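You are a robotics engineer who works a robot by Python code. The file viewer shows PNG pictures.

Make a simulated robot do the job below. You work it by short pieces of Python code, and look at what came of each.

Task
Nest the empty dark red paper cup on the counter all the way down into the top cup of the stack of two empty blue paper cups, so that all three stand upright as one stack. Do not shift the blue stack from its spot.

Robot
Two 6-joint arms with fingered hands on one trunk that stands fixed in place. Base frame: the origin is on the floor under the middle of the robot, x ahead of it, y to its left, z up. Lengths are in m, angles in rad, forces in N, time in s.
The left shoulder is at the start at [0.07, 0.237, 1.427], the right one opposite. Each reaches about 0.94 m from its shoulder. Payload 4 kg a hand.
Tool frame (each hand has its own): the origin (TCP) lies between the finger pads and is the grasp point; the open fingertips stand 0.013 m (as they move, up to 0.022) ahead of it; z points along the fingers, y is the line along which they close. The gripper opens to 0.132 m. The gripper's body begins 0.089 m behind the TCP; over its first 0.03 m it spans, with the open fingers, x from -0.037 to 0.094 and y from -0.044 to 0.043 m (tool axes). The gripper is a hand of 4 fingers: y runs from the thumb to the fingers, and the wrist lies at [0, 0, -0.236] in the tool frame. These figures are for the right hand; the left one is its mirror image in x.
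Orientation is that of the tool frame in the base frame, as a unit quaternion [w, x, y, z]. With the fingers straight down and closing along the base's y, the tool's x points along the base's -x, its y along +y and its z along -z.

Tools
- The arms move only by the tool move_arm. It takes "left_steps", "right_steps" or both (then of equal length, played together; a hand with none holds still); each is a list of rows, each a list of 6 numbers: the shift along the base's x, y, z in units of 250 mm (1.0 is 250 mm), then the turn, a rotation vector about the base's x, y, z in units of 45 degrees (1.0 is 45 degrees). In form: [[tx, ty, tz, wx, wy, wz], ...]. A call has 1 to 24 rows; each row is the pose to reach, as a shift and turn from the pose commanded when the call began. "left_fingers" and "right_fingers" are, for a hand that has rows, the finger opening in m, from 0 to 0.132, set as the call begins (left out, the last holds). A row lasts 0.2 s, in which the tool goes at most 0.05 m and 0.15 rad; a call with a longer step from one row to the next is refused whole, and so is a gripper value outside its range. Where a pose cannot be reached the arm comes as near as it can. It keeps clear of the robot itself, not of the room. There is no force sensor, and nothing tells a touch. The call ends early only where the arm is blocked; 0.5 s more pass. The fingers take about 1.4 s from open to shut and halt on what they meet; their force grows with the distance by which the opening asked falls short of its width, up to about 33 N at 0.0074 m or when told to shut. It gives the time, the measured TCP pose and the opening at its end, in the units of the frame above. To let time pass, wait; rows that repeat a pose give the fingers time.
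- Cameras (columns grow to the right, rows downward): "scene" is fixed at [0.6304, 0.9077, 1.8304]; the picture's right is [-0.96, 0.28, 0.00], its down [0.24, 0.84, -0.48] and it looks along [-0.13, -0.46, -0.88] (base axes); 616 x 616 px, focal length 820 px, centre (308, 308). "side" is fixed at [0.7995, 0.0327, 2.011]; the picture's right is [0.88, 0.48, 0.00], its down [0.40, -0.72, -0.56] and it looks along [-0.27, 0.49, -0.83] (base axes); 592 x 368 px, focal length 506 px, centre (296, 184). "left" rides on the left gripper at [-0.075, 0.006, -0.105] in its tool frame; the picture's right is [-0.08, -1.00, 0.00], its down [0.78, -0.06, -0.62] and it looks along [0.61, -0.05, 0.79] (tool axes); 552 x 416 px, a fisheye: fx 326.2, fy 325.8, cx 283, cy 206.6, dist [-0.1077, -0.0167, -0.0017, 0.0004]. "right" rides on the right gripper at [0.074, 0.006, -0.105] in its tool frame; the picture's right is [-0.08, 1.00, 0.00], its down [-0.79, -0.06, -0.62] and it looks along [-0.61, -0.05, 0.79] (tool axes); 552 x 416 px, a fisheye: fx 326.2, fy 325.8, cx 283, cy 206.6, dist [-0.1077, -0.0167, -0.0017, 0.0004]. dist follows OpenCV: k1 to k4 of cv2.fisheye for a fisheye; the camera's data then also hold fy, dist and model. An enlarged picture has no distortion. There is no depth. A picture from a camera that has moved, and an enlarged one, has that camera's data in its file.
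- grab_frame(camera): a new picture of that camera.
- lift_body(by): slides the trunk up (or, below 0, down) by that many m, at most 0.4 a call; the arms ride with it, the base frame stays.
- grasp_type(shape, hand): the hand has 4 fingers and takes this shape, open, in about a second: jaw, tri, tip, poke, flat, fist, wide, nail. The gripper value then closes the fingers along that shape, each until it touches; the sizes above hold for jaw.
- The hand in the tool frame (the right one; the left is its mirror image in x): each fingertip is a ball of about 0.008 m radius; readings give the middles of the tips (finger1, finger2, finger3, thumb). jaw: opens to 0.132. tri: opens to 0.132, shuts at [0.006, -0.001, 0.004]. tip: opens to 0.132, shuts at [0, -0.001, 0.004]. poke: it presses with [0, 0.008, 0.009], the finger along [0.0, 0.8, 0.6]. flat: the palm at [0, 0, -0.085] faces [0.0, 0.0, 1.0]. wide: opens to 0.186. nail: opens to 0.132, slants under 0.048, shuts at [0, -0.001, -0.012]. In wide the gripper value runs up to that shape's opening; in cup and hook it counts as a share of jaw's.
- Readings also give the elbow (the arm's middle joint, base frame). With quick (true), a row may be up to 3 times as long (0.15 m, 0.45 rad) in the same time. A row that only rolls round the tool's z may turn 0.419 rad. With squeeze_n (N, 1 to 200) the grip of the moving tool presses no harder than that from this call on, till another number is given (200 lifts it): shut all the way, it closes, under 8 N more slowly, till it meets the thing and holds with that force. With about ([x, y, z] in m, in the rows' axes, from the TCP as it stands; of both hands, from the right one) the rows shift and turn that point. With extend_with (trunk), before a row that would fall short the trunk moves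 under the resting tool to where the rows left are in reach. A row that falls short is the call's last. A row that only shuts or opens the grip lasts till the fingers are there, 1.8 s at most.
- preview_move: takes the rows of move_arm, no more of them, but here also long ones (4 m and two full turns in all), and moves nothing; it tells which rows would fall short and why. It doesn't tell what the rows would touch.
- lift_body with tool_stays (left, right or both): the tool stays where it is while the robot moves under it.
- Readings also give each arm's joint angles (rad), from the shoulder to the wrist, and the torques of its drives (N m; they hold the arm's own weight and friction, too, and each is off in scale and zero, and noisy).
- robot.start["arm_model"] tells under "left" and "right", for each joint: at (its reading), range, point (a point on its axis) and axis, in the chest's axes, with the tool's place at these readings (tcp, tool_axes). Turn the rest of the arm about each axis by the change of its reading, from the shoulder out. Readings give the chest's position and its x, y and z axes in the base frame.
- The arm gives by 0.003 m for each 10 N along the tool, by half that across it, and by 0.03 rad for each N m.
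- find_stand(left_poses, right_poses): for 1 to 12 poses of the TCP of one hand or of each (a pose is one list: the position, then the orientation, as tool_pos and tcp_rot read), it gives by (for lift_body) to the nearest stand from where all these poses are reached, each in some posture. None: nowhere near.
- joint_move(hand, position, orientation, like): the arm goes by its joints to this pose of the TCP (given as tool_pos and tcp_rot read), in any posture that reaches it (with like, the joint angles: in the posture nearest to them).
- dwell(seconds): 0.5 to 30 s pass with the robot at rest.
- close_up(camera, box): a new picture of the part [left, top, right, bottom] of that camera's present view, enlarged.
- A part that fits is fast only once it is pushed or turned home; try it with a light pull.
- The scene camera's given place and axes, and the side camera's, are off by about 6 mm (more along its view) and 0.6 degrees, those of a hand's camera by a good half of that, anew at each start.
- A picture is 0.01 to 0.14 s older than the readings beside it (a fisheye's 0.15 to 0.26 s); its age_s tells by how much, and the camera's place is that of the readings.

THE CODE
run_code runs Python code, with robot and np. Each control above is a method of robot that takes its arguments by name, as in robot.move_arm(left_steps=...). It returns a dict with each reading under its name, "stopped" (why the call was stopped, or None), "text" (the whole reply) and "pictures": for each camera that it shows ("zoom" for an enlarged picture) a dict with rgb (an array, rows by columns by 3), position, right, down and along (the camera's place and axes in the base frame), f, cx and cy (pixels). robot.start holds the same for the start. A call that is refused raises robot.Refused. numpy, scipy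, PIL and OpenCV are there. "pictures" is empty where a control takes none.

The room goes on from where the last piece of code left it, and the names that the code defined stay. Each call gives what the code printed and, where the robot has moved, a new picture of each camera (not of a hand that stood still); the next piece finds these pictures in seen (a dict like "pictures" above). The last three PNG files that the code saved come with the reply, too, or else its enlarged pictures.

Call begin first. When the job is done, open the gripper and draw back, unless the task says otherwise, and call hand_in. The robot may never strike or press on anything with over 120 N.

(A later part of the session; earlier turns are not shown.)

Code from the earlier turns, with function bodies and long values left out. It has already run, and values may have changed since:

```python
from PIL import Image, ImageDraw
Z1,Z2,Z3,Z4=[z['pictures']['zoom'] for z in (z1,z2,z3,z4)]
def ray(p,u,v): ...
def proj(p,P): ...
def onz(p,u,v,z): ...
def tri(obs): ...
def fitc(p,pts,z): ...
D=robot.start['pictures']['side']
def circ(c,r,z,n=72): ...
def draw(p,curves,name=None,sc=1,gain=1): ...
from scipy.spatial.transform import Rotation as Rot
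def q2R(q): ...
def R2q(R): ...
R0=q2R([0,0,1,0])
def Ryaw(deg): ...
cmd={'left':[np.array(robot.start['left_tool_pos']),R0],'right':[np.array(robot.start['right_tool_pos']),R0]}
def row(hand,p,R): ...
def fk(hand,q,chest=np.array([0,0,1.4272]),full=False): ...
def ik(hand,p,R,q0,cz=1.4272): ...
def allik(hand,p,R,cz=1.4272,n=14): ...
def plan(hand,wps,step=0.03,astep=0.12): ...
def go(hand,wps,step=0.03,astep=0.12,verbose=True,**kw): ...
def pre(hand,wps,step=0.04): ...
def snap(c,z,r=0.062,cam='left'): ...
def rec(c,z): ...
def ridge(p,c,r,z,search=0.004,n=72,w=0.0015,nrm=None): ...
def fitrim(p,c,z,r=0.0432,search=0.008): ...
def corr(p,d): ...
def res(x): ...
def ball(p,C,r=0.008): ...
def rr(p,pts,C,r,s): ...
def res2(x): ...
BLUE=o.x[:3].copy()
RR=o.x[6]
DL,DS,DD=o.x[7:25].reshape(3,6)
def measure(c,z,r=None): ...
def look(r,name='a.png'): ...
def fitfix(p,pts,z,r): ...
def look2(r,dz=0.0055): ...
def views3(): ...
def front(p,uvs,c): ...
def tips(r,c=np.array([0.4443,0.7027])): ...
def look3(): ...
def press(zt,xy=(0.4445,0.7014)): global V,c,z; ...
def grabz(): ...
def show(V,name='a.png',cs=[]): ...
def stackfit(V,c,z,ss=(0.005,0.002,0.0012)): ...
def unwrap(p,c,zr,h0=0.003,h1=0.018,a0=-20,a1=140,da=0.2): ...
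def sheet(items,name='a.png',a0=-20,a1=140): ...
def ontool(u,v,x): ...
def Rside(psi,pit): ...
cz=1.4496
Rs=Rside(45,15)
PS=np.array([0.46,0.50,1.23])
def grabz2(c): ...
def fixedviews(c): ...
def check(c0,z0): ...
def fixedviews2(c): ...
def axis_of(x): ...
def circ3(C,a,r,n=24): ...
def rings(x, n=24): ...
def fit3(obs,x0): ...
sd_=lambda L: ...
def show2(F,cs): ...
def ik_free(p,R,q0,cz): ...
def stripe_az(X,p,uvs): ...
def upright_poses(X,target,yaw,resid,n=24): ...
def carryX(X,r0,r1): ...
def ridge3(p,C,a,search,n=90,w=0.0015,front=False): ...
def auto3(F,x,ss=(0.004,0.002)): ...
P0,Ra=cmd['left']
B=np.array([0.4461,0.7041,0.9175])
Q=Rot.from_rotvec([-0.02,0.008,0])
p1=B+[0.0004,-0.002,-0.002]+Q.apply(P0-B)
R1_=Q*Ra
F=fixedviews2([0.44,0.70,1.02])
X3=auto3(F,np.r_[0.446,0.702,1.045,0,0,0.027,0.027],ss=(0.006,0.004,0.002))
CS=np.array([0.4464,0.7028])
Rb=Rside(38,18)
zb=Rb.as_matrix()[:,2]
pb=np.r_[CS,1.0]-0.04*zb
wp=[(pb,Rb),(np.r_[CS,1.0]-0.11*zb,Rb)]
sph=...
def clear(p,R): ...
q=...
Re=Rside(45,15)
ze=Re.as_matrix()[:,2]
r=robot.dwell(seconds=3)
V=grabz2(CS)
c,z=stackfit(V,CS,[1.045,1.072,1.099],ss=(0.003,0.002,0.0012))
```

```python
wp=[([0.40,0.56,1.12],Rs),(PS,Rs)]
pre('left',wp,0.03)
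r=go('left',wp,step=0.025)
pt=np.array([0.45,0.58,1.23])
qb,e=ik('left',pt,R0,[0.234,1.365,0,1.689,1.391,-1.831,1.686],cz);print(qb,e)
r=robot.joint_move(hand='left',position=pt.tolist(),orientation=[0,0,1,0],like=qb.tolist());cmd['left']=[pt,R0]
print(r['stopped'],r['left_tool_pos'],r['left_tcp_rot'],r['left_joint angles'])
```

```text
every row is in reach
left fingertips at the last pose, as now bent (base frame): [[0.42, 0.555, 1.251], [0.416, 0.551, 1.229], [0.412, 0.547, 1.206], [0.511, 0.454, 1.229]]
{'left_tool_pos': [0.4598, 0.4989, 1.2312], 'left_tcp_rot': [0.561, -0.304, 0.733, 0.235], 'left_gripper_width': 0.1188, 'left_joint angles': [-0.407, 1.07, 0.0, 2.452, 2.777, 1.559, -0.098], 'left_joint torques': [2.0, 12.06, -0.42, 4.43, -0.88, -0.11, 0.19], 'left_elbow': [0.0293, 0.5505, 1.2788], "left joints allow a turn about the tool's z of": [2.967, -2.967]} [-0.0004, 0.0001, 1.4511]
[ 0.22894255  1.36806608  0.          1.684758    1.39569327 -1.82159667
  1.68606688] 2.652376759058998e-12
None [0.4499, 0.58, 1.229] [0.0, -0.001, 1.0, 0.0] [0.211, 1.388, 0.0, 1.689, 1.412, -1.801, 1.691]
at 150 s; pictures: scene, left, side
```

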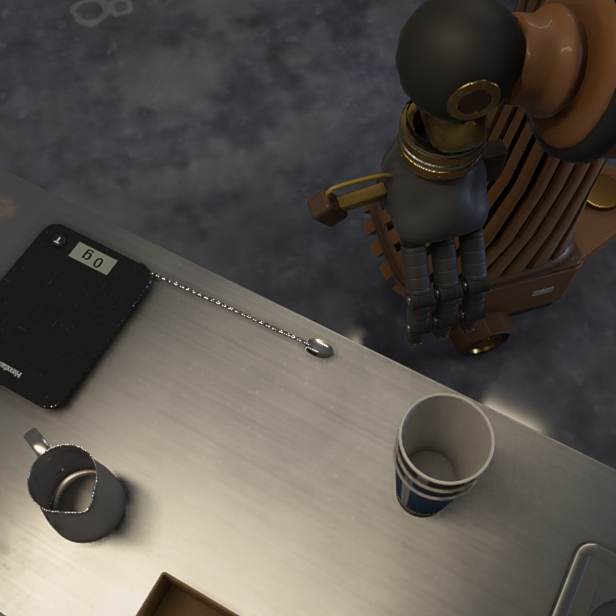

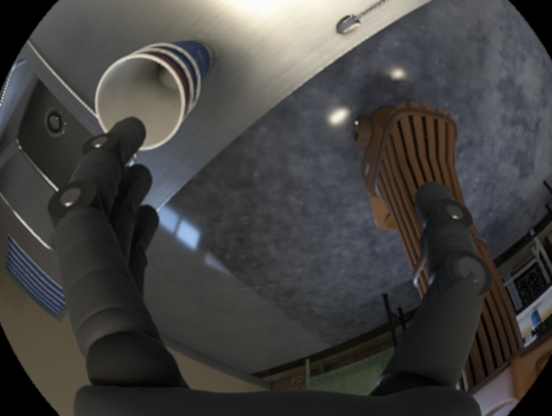

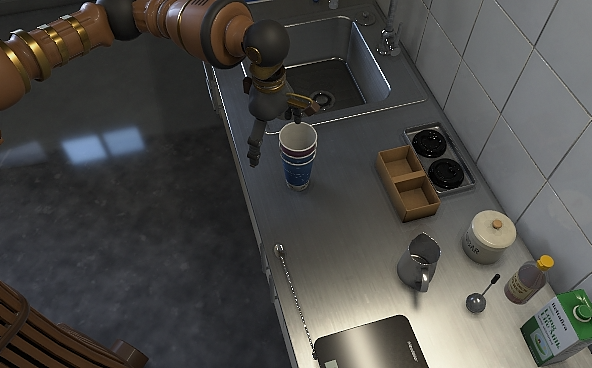

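```python
r=go('left',[[0.447,0.7027,1.19]],step=0.025,left_fingers=0.112)
r=go('left',[[0.4458,0.7030,1.13]],step=0.012)
r=go('left',[[0.4458,0.7030,1.0945]],step=0.006)
r=robot.dwell(seconds=0.7);print(r['left_tool_pos'],r['left_tcp_rot'],r['left_fingertips'])
def look4(z0,c0=CS):
    zl=corr(robot.close_up(camera='left',box=[150,20,430,300])['pictures']['zoom'],DL)
    zs=corr(robot.close_up(camera='scene',box=[365,380,515,530])['pictures']['zoom'],DS)
    zd=corr(robot.close_up(camera='side',box=[230,110,370,197])['pictures']['zoom'],DD)
    V=(zl,zs,zd);c,z=stackfit(V,c0,z0,ss=(0.004,0.002,0.0012));show(V,cs=[circ(c[k],RR,z[k],16) for k in range(3)]);return V,c,z
V,c,z=look4([1.045,1.072,1.0995])
print(fitrim(V[0],CS,1.0995,RR,0.003)[0])
```

```text
{'left_tool_pos': [0.4468, 0.7027, 1.1911], 'left_tcp_rot': [0.001, 0.0, 1.0, -0.002], 'left_gripper_width': 0.112, 'left_joint angles': [0.33, 1.272, 0.0, 1.274, 1.196, -1.801, 1.279], 'left_joint torques': [8.24, 19.43, -0.3, 2.94, 0.08, 0.09, 0.22], 'left_elbow': [0.1311, 0.5798, 1.361], "left joints allow a turn about the tool's z of": [4.189, -1.571]} [0.0009, 0.0004, 1.4503]
{'left_tool_pos': [0.4453, 0.7023, 1.1301], 'left_tcp_rot': [-0.001, 0.0, 1.0, 0.0], 'left_gripper_width': 0.1119, 'left_joint angles': [0.23, 1.225, 0.0, 1.255, 1.175, -1.684, 1.272], 'left_joint torques': [8.36, 19.78, -0.24, 3.62, 0.15, 0.14, 0.24], 'left_elbow': [0.1268, 0.5739, 1.3393], "left joints allow a turn about the tool's z of": [4.189, -1.745]} [0.0006, -0.0, 1.4503]
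{'left_tool_pos': [0.4456, 0.703, 1.0946], 'left_tcp_rot': [-0.001, 0.0, 1.0, 0.0], 'left_gripper_width': 0.1119, 'left_joint angles': [0.22, 1.169, 0.0, 1.215, 1.122, -1.642, 1.243], 'left_joint torques': [8.74, 19.53, 0.08, 3.49, 0.11, 0.12, 0.16], 'left_elbow': [0.1332, 0.5678, 1.3205], "left joints allow a turn about the tool's z of": [4.189, -1.745]} [0.0006, -0.0, 1.4503]
[0.4458, 0.703, 1.0948] [-0.001, 0.0, 1.0, 0.0] [[-0.0231, 0.0645, 0.0046], [-0.0004, 0.0637, 0.0046], [0.0228, 0.0642, 0.0051], [0.0001, -0.0659, 0.0034]]
2 [0.4463 0.7029 1.0986] [56, 29, 61] 0.00019
1 [0.4468 0.7028 1.0719] [25, 22, 23] 0.00018
0 [0.4468 0.7027 1.0451] [25, 18, 26] 0.00017
pitches [0.0269 0.0266]
[0.44789531 0.70285424 0.04222774]
at 155 s; pictures: scene, left, side, a.png
```

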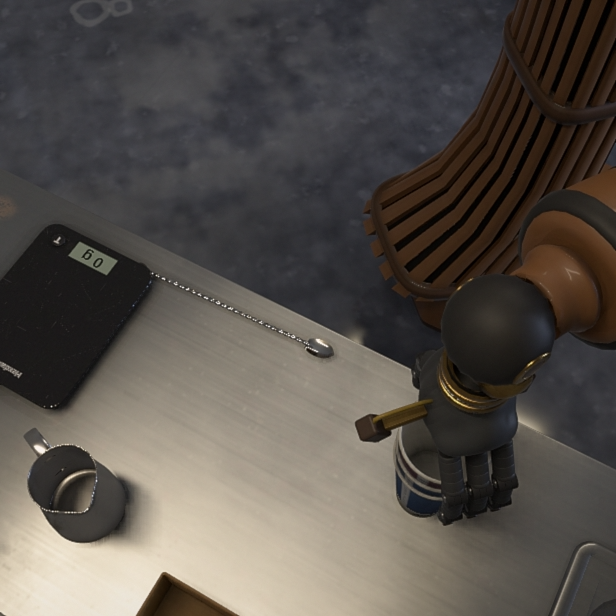

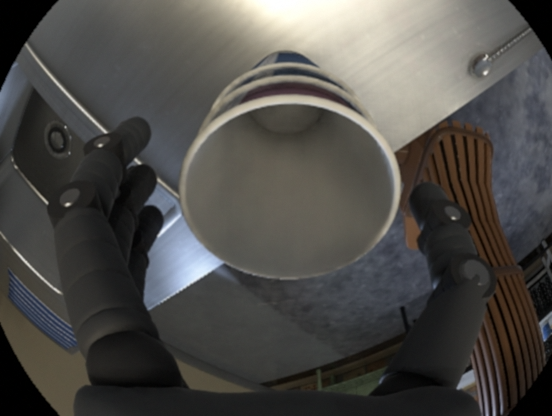

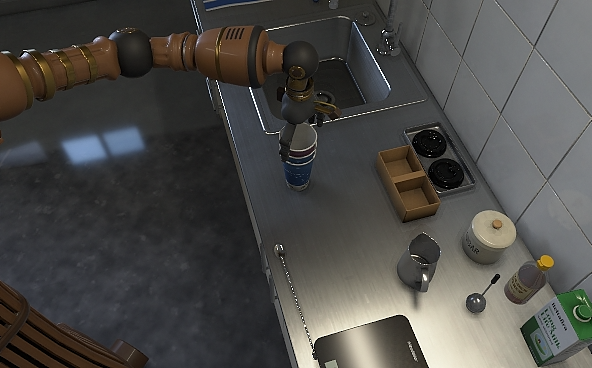

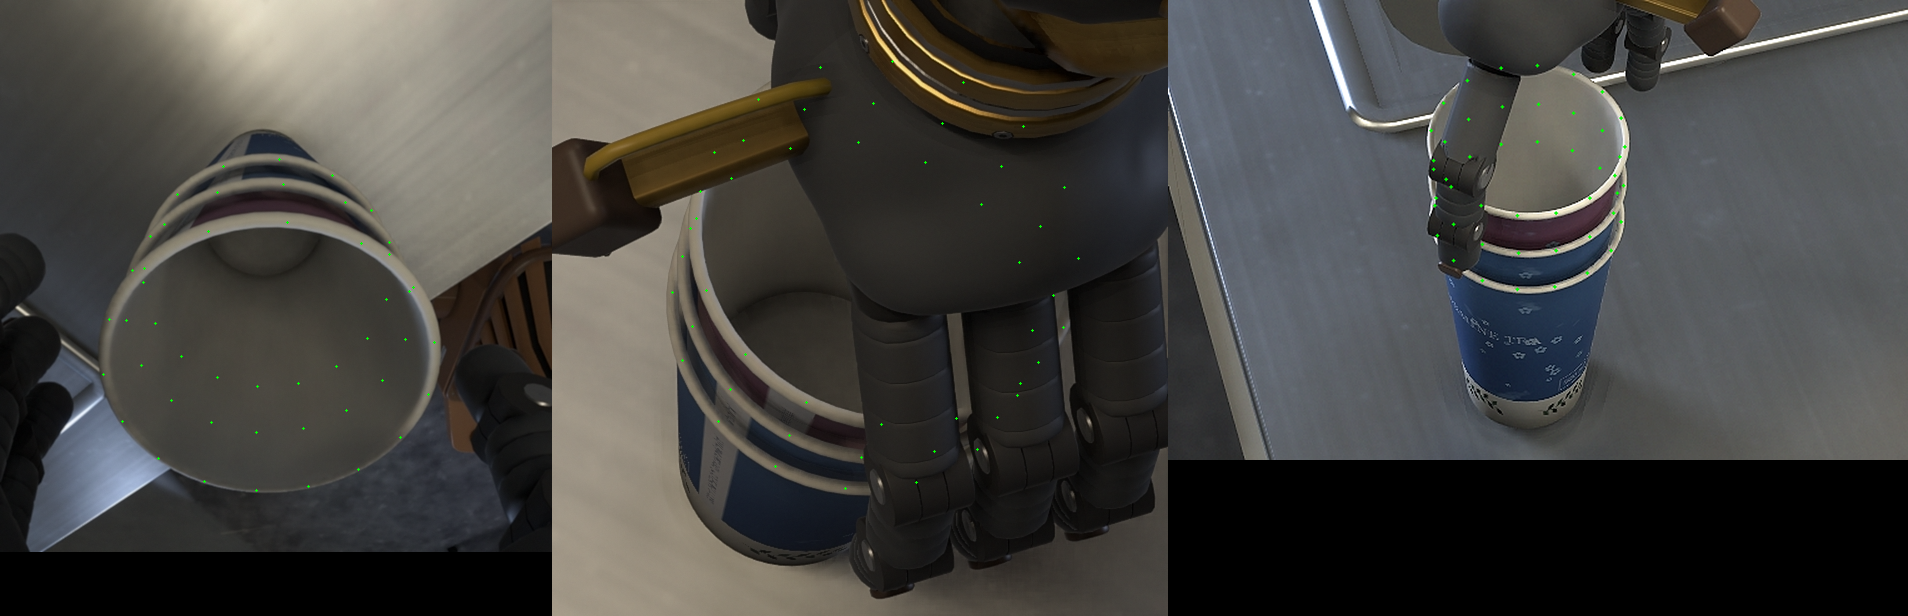

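```python
r=go('left',[[0.4464,0.7032,1.0935]],left_fingers=0.092,squeeze_n=2)
r=robot.dwell(seconds=0.8);print(r['left_tool_pos'],r['left_gripper_width'])
r=robot.move_arm(left_steps=[[0]*6]*3,left_fingers=0.0,squeeze_n=2)
print(r['left_tool_pos'],r['left_gripper_width'],r['left_fingertips'])
r=robot.dwell(seconds=0.5);print(r['left_tool_pos'],r['left_gripper_width'],r['left_fingertips'])
V,c,z=look4([1.045,1.072,1.0995])
```

```text
{'left_tool_pos': [0.4457, 0.7038, 1.0951], 'left_tcp_rot': [-0.001, 0.0, 1.0, 0.0], 'left_gripper_width': 0.1004, 'left_joint angles': [0.223, 1.168, 0.0, 1.213, 1.117, -1.642, 1.241], 'left_joint torques': [8.04, 18.84, -0.3, 3.53, 0.09, 0.06, 0.15], 'left_elbow': [0.1296, 0.5671, 1.3188], "left joints allow a turn about the tool's z of": [4.189, -1.745]} [0.0007, -0.0, 1.4503]
[0.4457, 0.7037, 1.095] 0.093
[0.4457, 0.7037, 1.0951] 0.0757 [[-0.0229, 0.0421, 0.0052], [-0.0005, 0.047, 0.0051], [0.0231, 0.042, 0.0057], [0.0004, -0.053, 0.0035]]
[0.4457, 0.7037, 1.095] 0.0754 [[-0.0229, 0.0421, 0.0052], [-0.0005, 0.047, 0.0051], [0.0231, 0.042, 0.0057], [0.0003, -0.0527, 0.0027]]
2 [0.446  0.7039 1.0974] [45, 28, 52] 0.0003
1 [0.447  0.7035 1.0722] [23, 22, 25] 0.0002
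0 [0.4469 0.7032 1.0453] [25, 17, 32] 0.0002
pitches [0.027  0.0251]
at 159 s; pictures: scene, left, side, a.png
```

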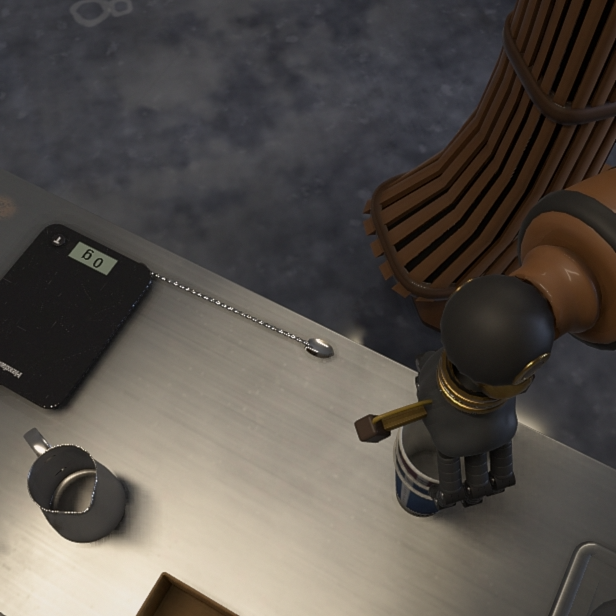

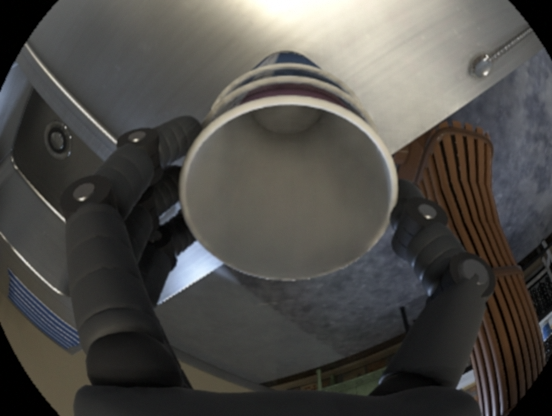

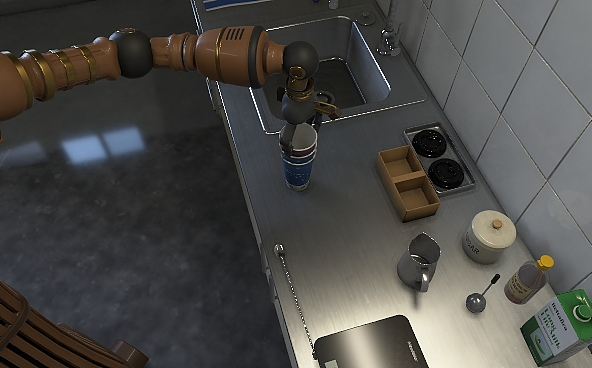

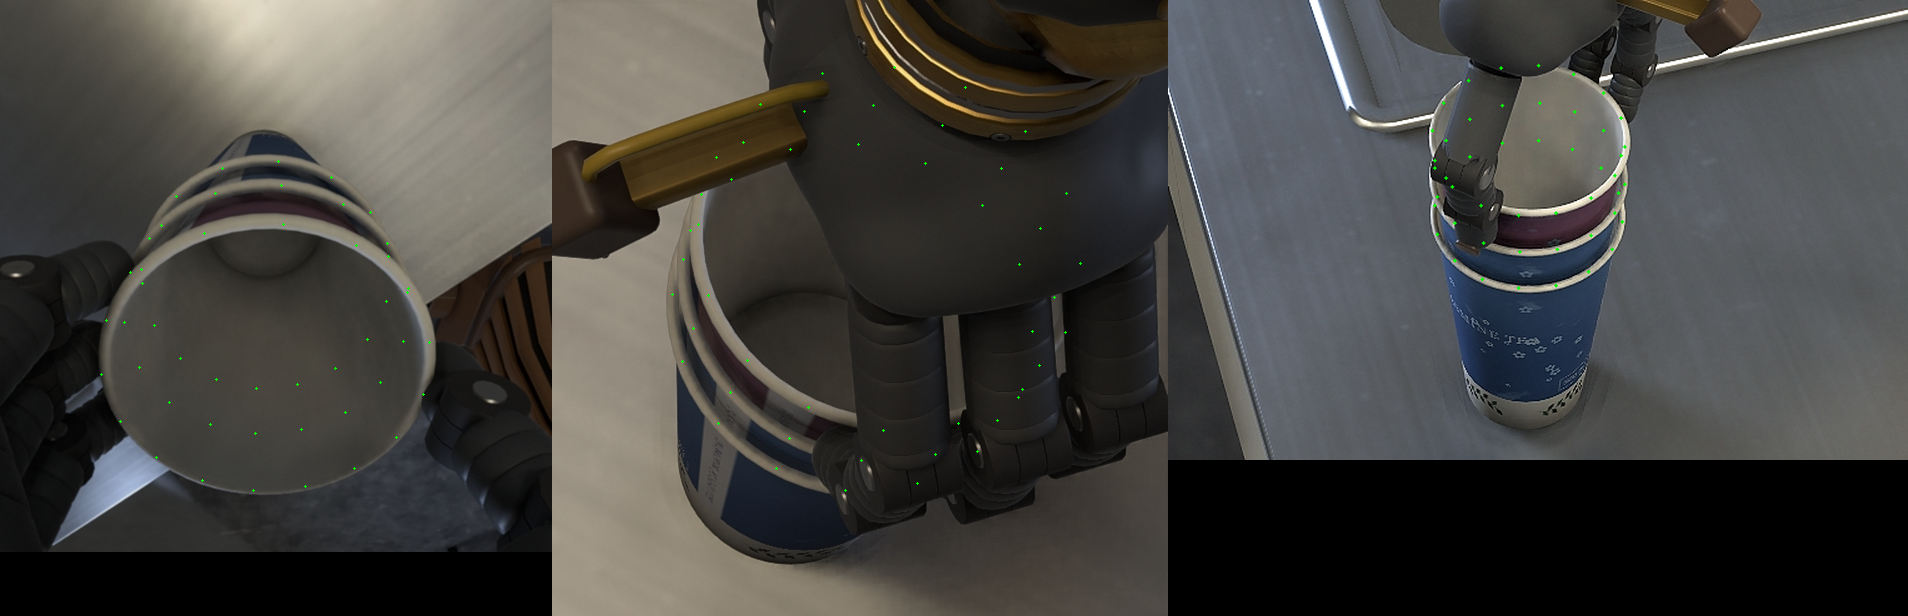

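```python
r=go('left',[[0.4464,0.7030,1.107]],step=0.002)
r=robot.dwell(seconds=1.0);print(r['left_tool_pos'],r['left_gripper_width'],r['left_fingertips'])
V,c,z=look4([1.045,1.072,r['left_tool_pos'][2]+0.004])
```

```text
{'left_tool_pos': [0.4475, 0.7023, 1.108], 'left_tcp_rot': [-0.001, 0.0, 1.0, 0.0], 'left_gripper_width': 0.0749, 'left_joint angles': [0.229, 1.187, 0.0, 1.227, 1.134, -1.66, 1.251], 'left_joint torques': [8.62, 19.37, 0.34, 3.95, 0.2, 0.12, 0.18], 'left_elbow': [0.1301, 0.5679, 1.3276], "left joints allow a turn about the tool's z of": [4.189, -1.745]} [0.0007, -0.0, 1.4503]
[0.4476, 0.7022, 1.1079] 0.0749 [[-0.0226, 0.0398, 0.0049], [-0.0005, 0.047, 0.0051], [0.0231, 0.042, 0.0057], [0.0002, -0.051, 0.0029]]
2 [0.4457 0.7034 1.1103] [57, 30, 48] 0.00053
1 [0.4464 0.7026 1.0712] [26, 20, 32] 0.00018
0 [0.4463 0.7025 1.0442] [26, 17, 32] 0.00017
pitches [0.0269 0.0391]
at 161 s; pictures: scene, left, side, a.png
```

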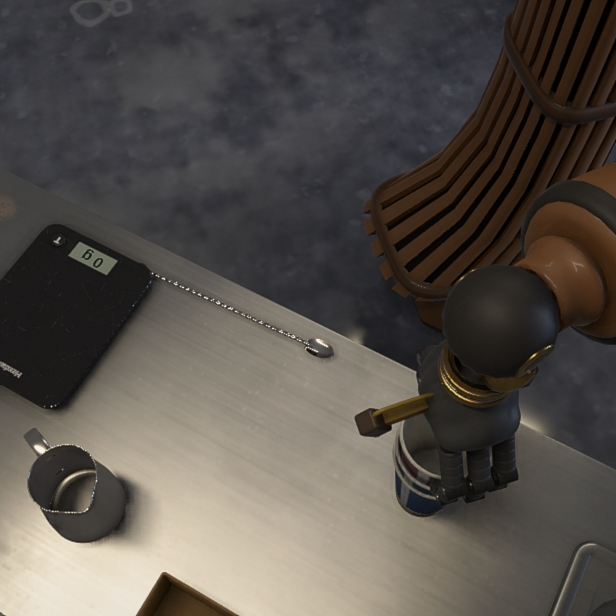

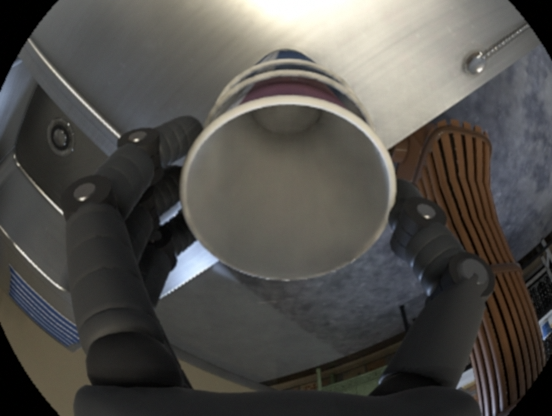

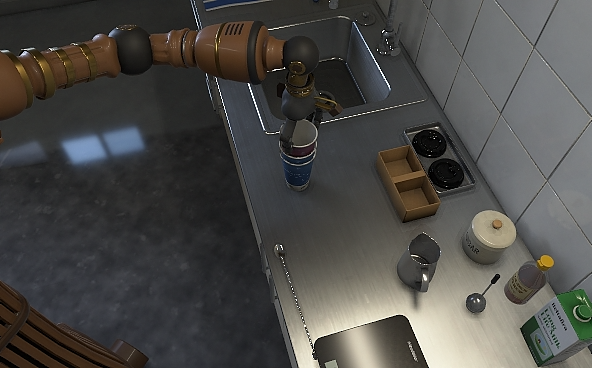

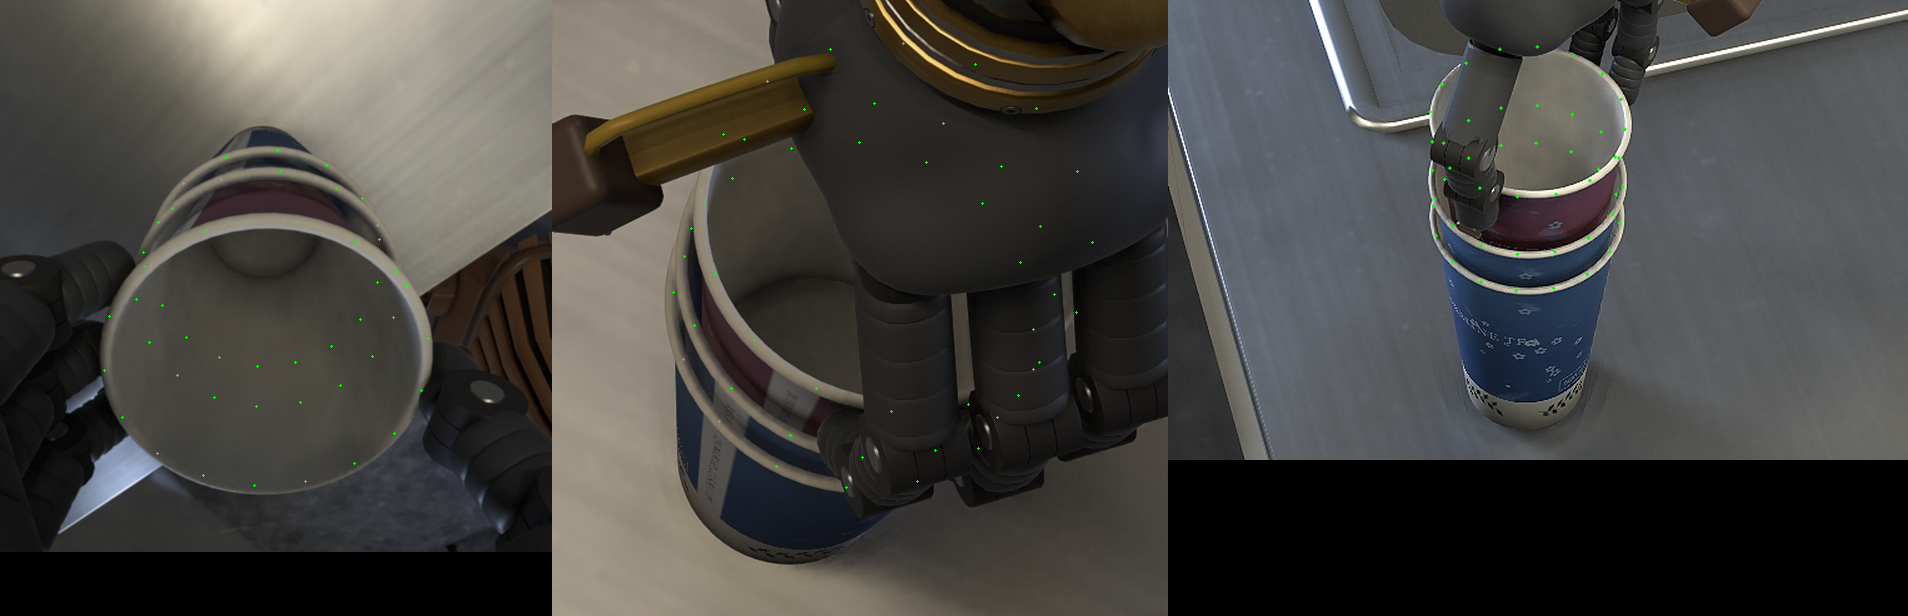

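```python
r=go('left',[[0.4456,0.7032,1.115]],step=0.002)
r=robot.dwell(seconds=0.5);print(r['left_tool_pos'])
r=robot.move_arm(left_steps=[[0]*6]*4,left_fingers=0.115,squeeze_n=200)
r=robot.dwell(seconds=1.5);print(r['left_tool_pos'],r['left_gripper_width'])
V,c,z=look4([1.045,1.071,1.096])
```

```text
{'left_tool_pos': [0.445, 0.7031, 1.1154], 'left_tcp_rot': [-0.001, 0.0, 1.0, 0.0], 'left_gripper_width': 0.0749, 'left_joint angles': [0.223, 1.203, 0.0, 1.237, 1.154, -1.665, 1.26], 'left_joint torques': [7.96, 19.35, -0.03, 3.32, 0.23, 0.17, 0.09], 'left_elbow': [0.1318, 0.5699, 1.3317], "left joints allow a turn about the tool's z of": [4.189, -1.745]} [0.0007, -0.0001, 1.4503]
[0.4449, 0.7032, 1.1153]
[0.445, 0.7032, 1.1153] 0.115
2 [0.4467 0.7015 1.099 ] [78, 27, 61] 0.00021
1 [0.4468 0.7021 1.0719] [23, 23, 25] 0.00014
0 [0.4465 0.7022 1.0448] [20, 18, 32] 0.00014
pitches [0.0271 0.0271]
at 167 s; pictures: scene, left, side, a.png
```

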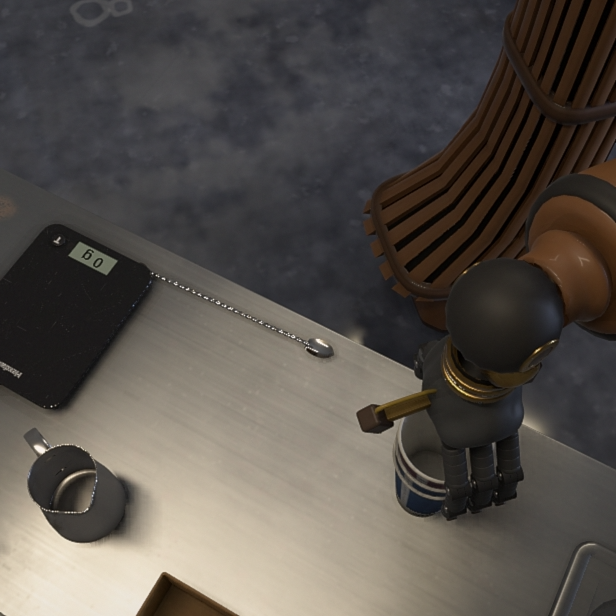

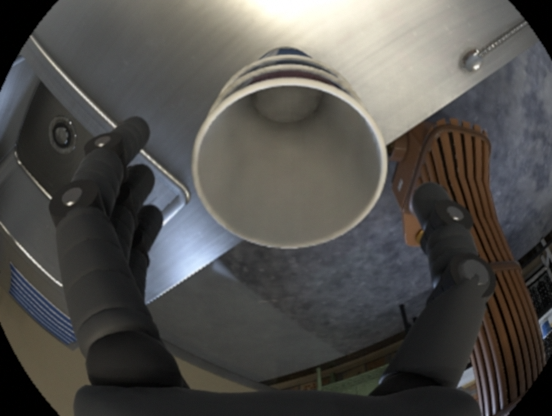

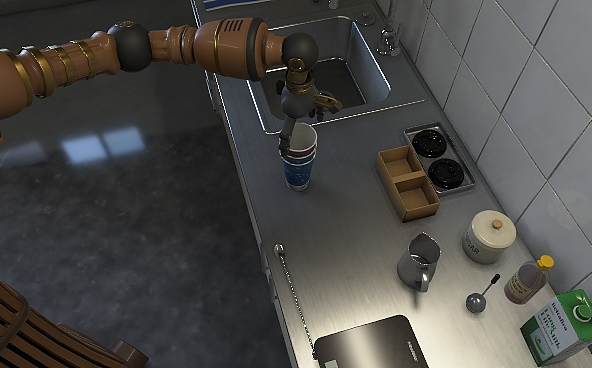

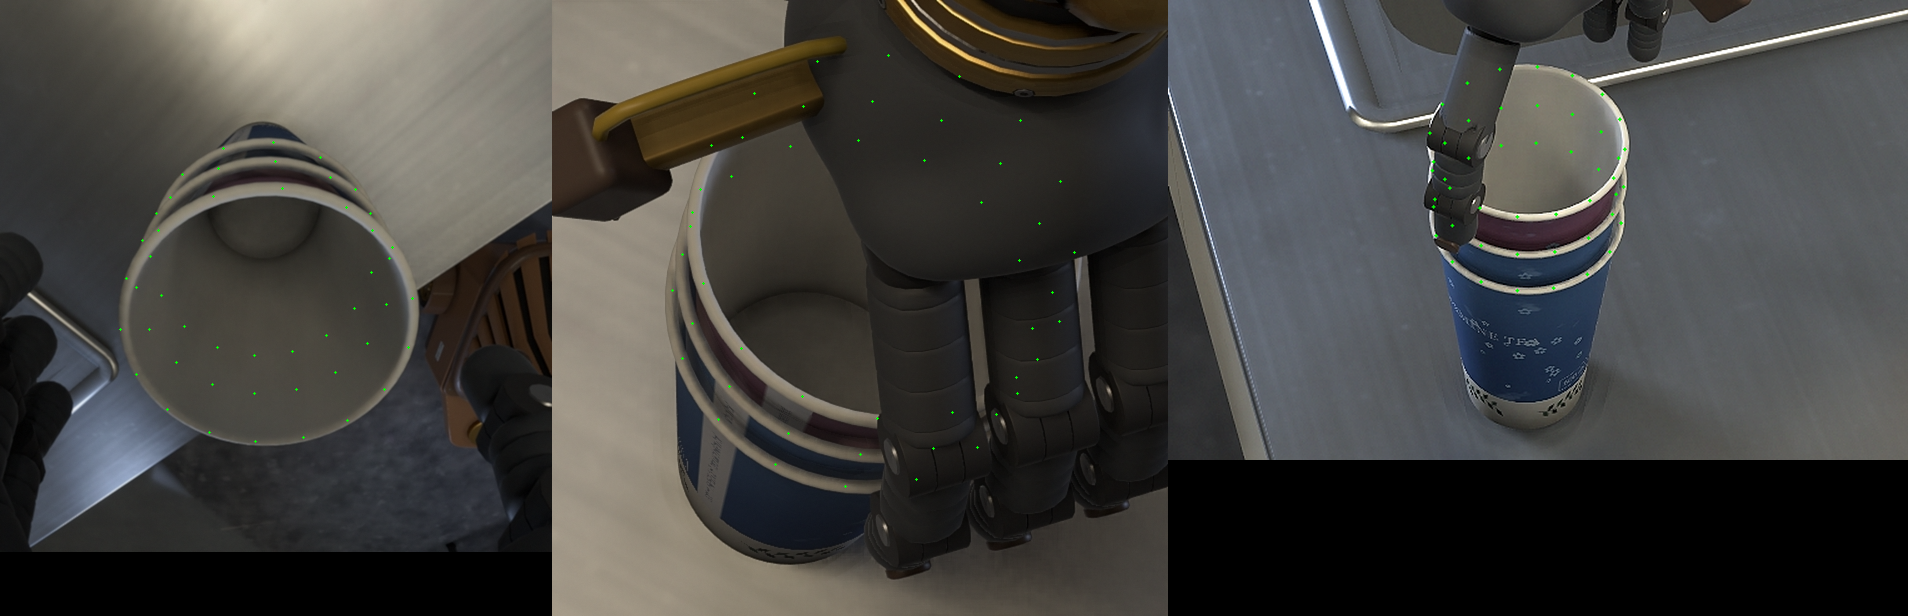

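```python
r=go('left',[[0.446,0.703,1.15]],step=0.008,left_fingers=0.132)
r=go('left',[[0.448,0.70,1.21],[0.45,0.58,1.23],[0.45,0.54,1.23]],step=0.02)
r=robot.dwell(seconds=4)
F=fixedviews(CS);c,z=stackfit(F,CS,[1.045,1.072,1.099],ss=(0.003,0.002,0.0012))
Xf=auto3(F,np.r_[c[0],z[0],0,0,.027,.027],ss=(0.002,))
print('off spot',np.round(c[0]-BLUE[:2],4))
show2(F,[])
now=robot.grab_frame(camera='side')['pictures']['side']
W=Image.new('RGB',(1184,368));W.paste(Image.fromarray(D['rgb']),(0,0));W.paste(Image.fromarray(now['rgb']),(592,0));W.save('b.png')
```

```text
{'left_tool_pos': [0.4457, 0.7019, 1.1497], 'left_tcp_rot': [-0.001, 0.0, 1.0, 0.0], 'left_gripper_width': 0.1319, 'left_joint angles': [0.25, 1.25, 0.0, 1.267, 1.192, -1.716, 1.279], 'left_joint torques': [8.4, 19.68, -0.35, 3.21, 0.25, 0.19, 0.14], 'left_elbow': [0.1309, 0.5766, 1.3504], "left joints allow a turn about the tool's z of": [4.189, -1.745]} [0.0007, -0.0001, 1.4503]
{'left_tool_pos': [0.4495, 0.5408, 1.2295], 'left_tcp_rot': [-0.001, 0.0, 1.0, 0.0], 'left_gripper_width': 0.1319, 'left_joint angles': [0.251, 1.318, 0.0, 1.794, 1.379, -1.871, 1.798], 'left_joint torques': [8.96, 15.62, -0.08, 1.58, 0.24, -0.01, 0.08], 'left_elbow': [0.121, 0.5819, 1.3707], "left joints allow a turn about the tool's z of": [4.712, -1.222]} [0.0007, 0.0001, 1.4503]
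2 [0.4466 0.7023 1.0984] [90, 67] 0.00019
1 [0.4467 0.7023 1.0717] [30, 32] 9e-05
0 [0.4466 0.7022 1.0448] [25, 32] 0.0001
pitches [0.027  0.0267]
fit [ 4.4650e-01  7.0230e-01  1.0447e+00  1.1000e-03 -5.0000e-04  2.7000e-02
  2.6800e-02] tilt 0.1 base [0.4464 0.7024 0.9147] lowest 0.9146 res 0.00014 283
off spot [0.0002 0.0009]
at 176 s; pictures: scene, left, side, a.png, b.png
```

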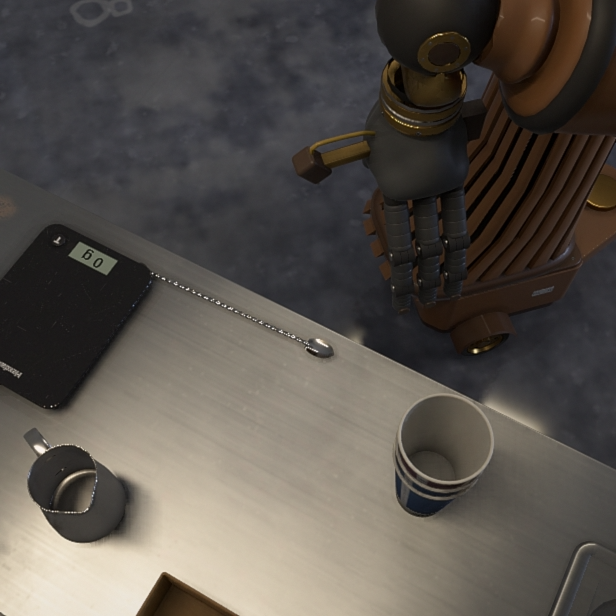

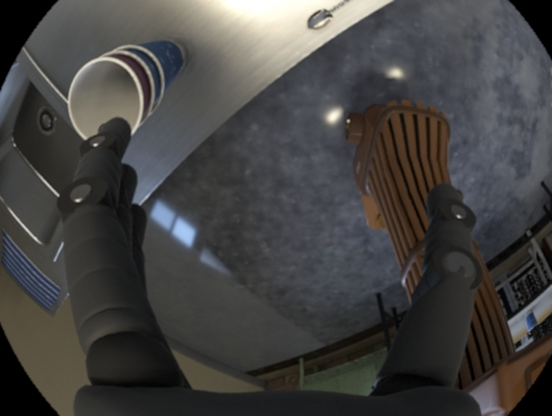

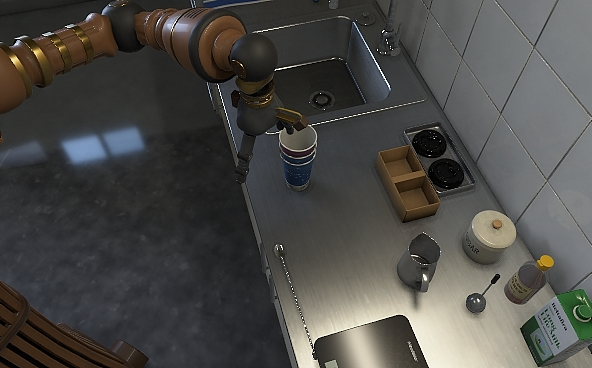

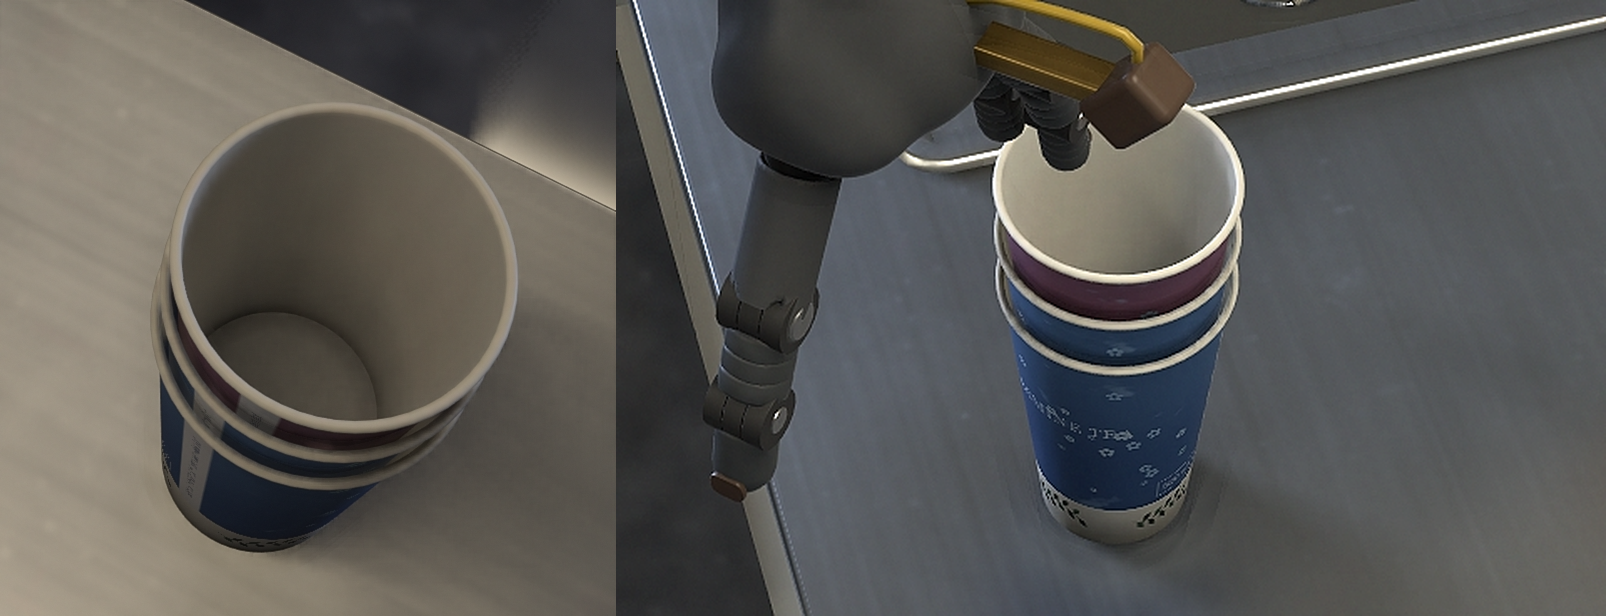

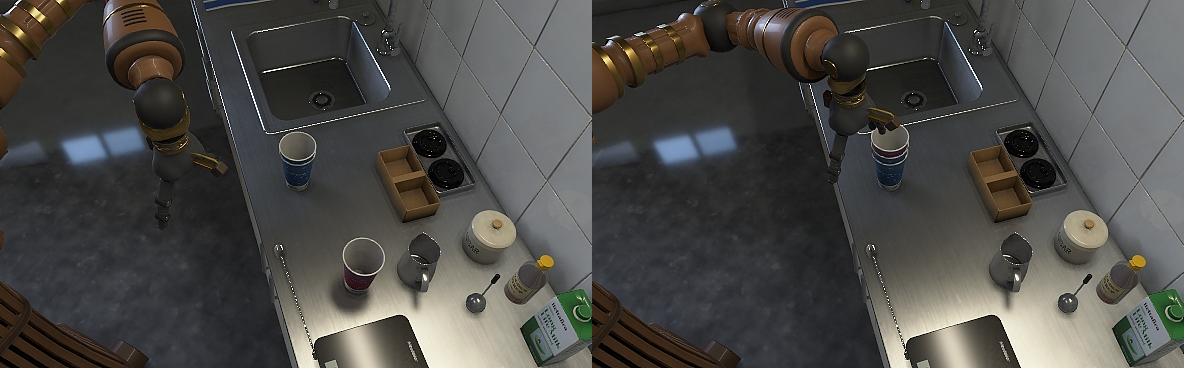

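Request:
hand_in()

```text
Handed in.
```

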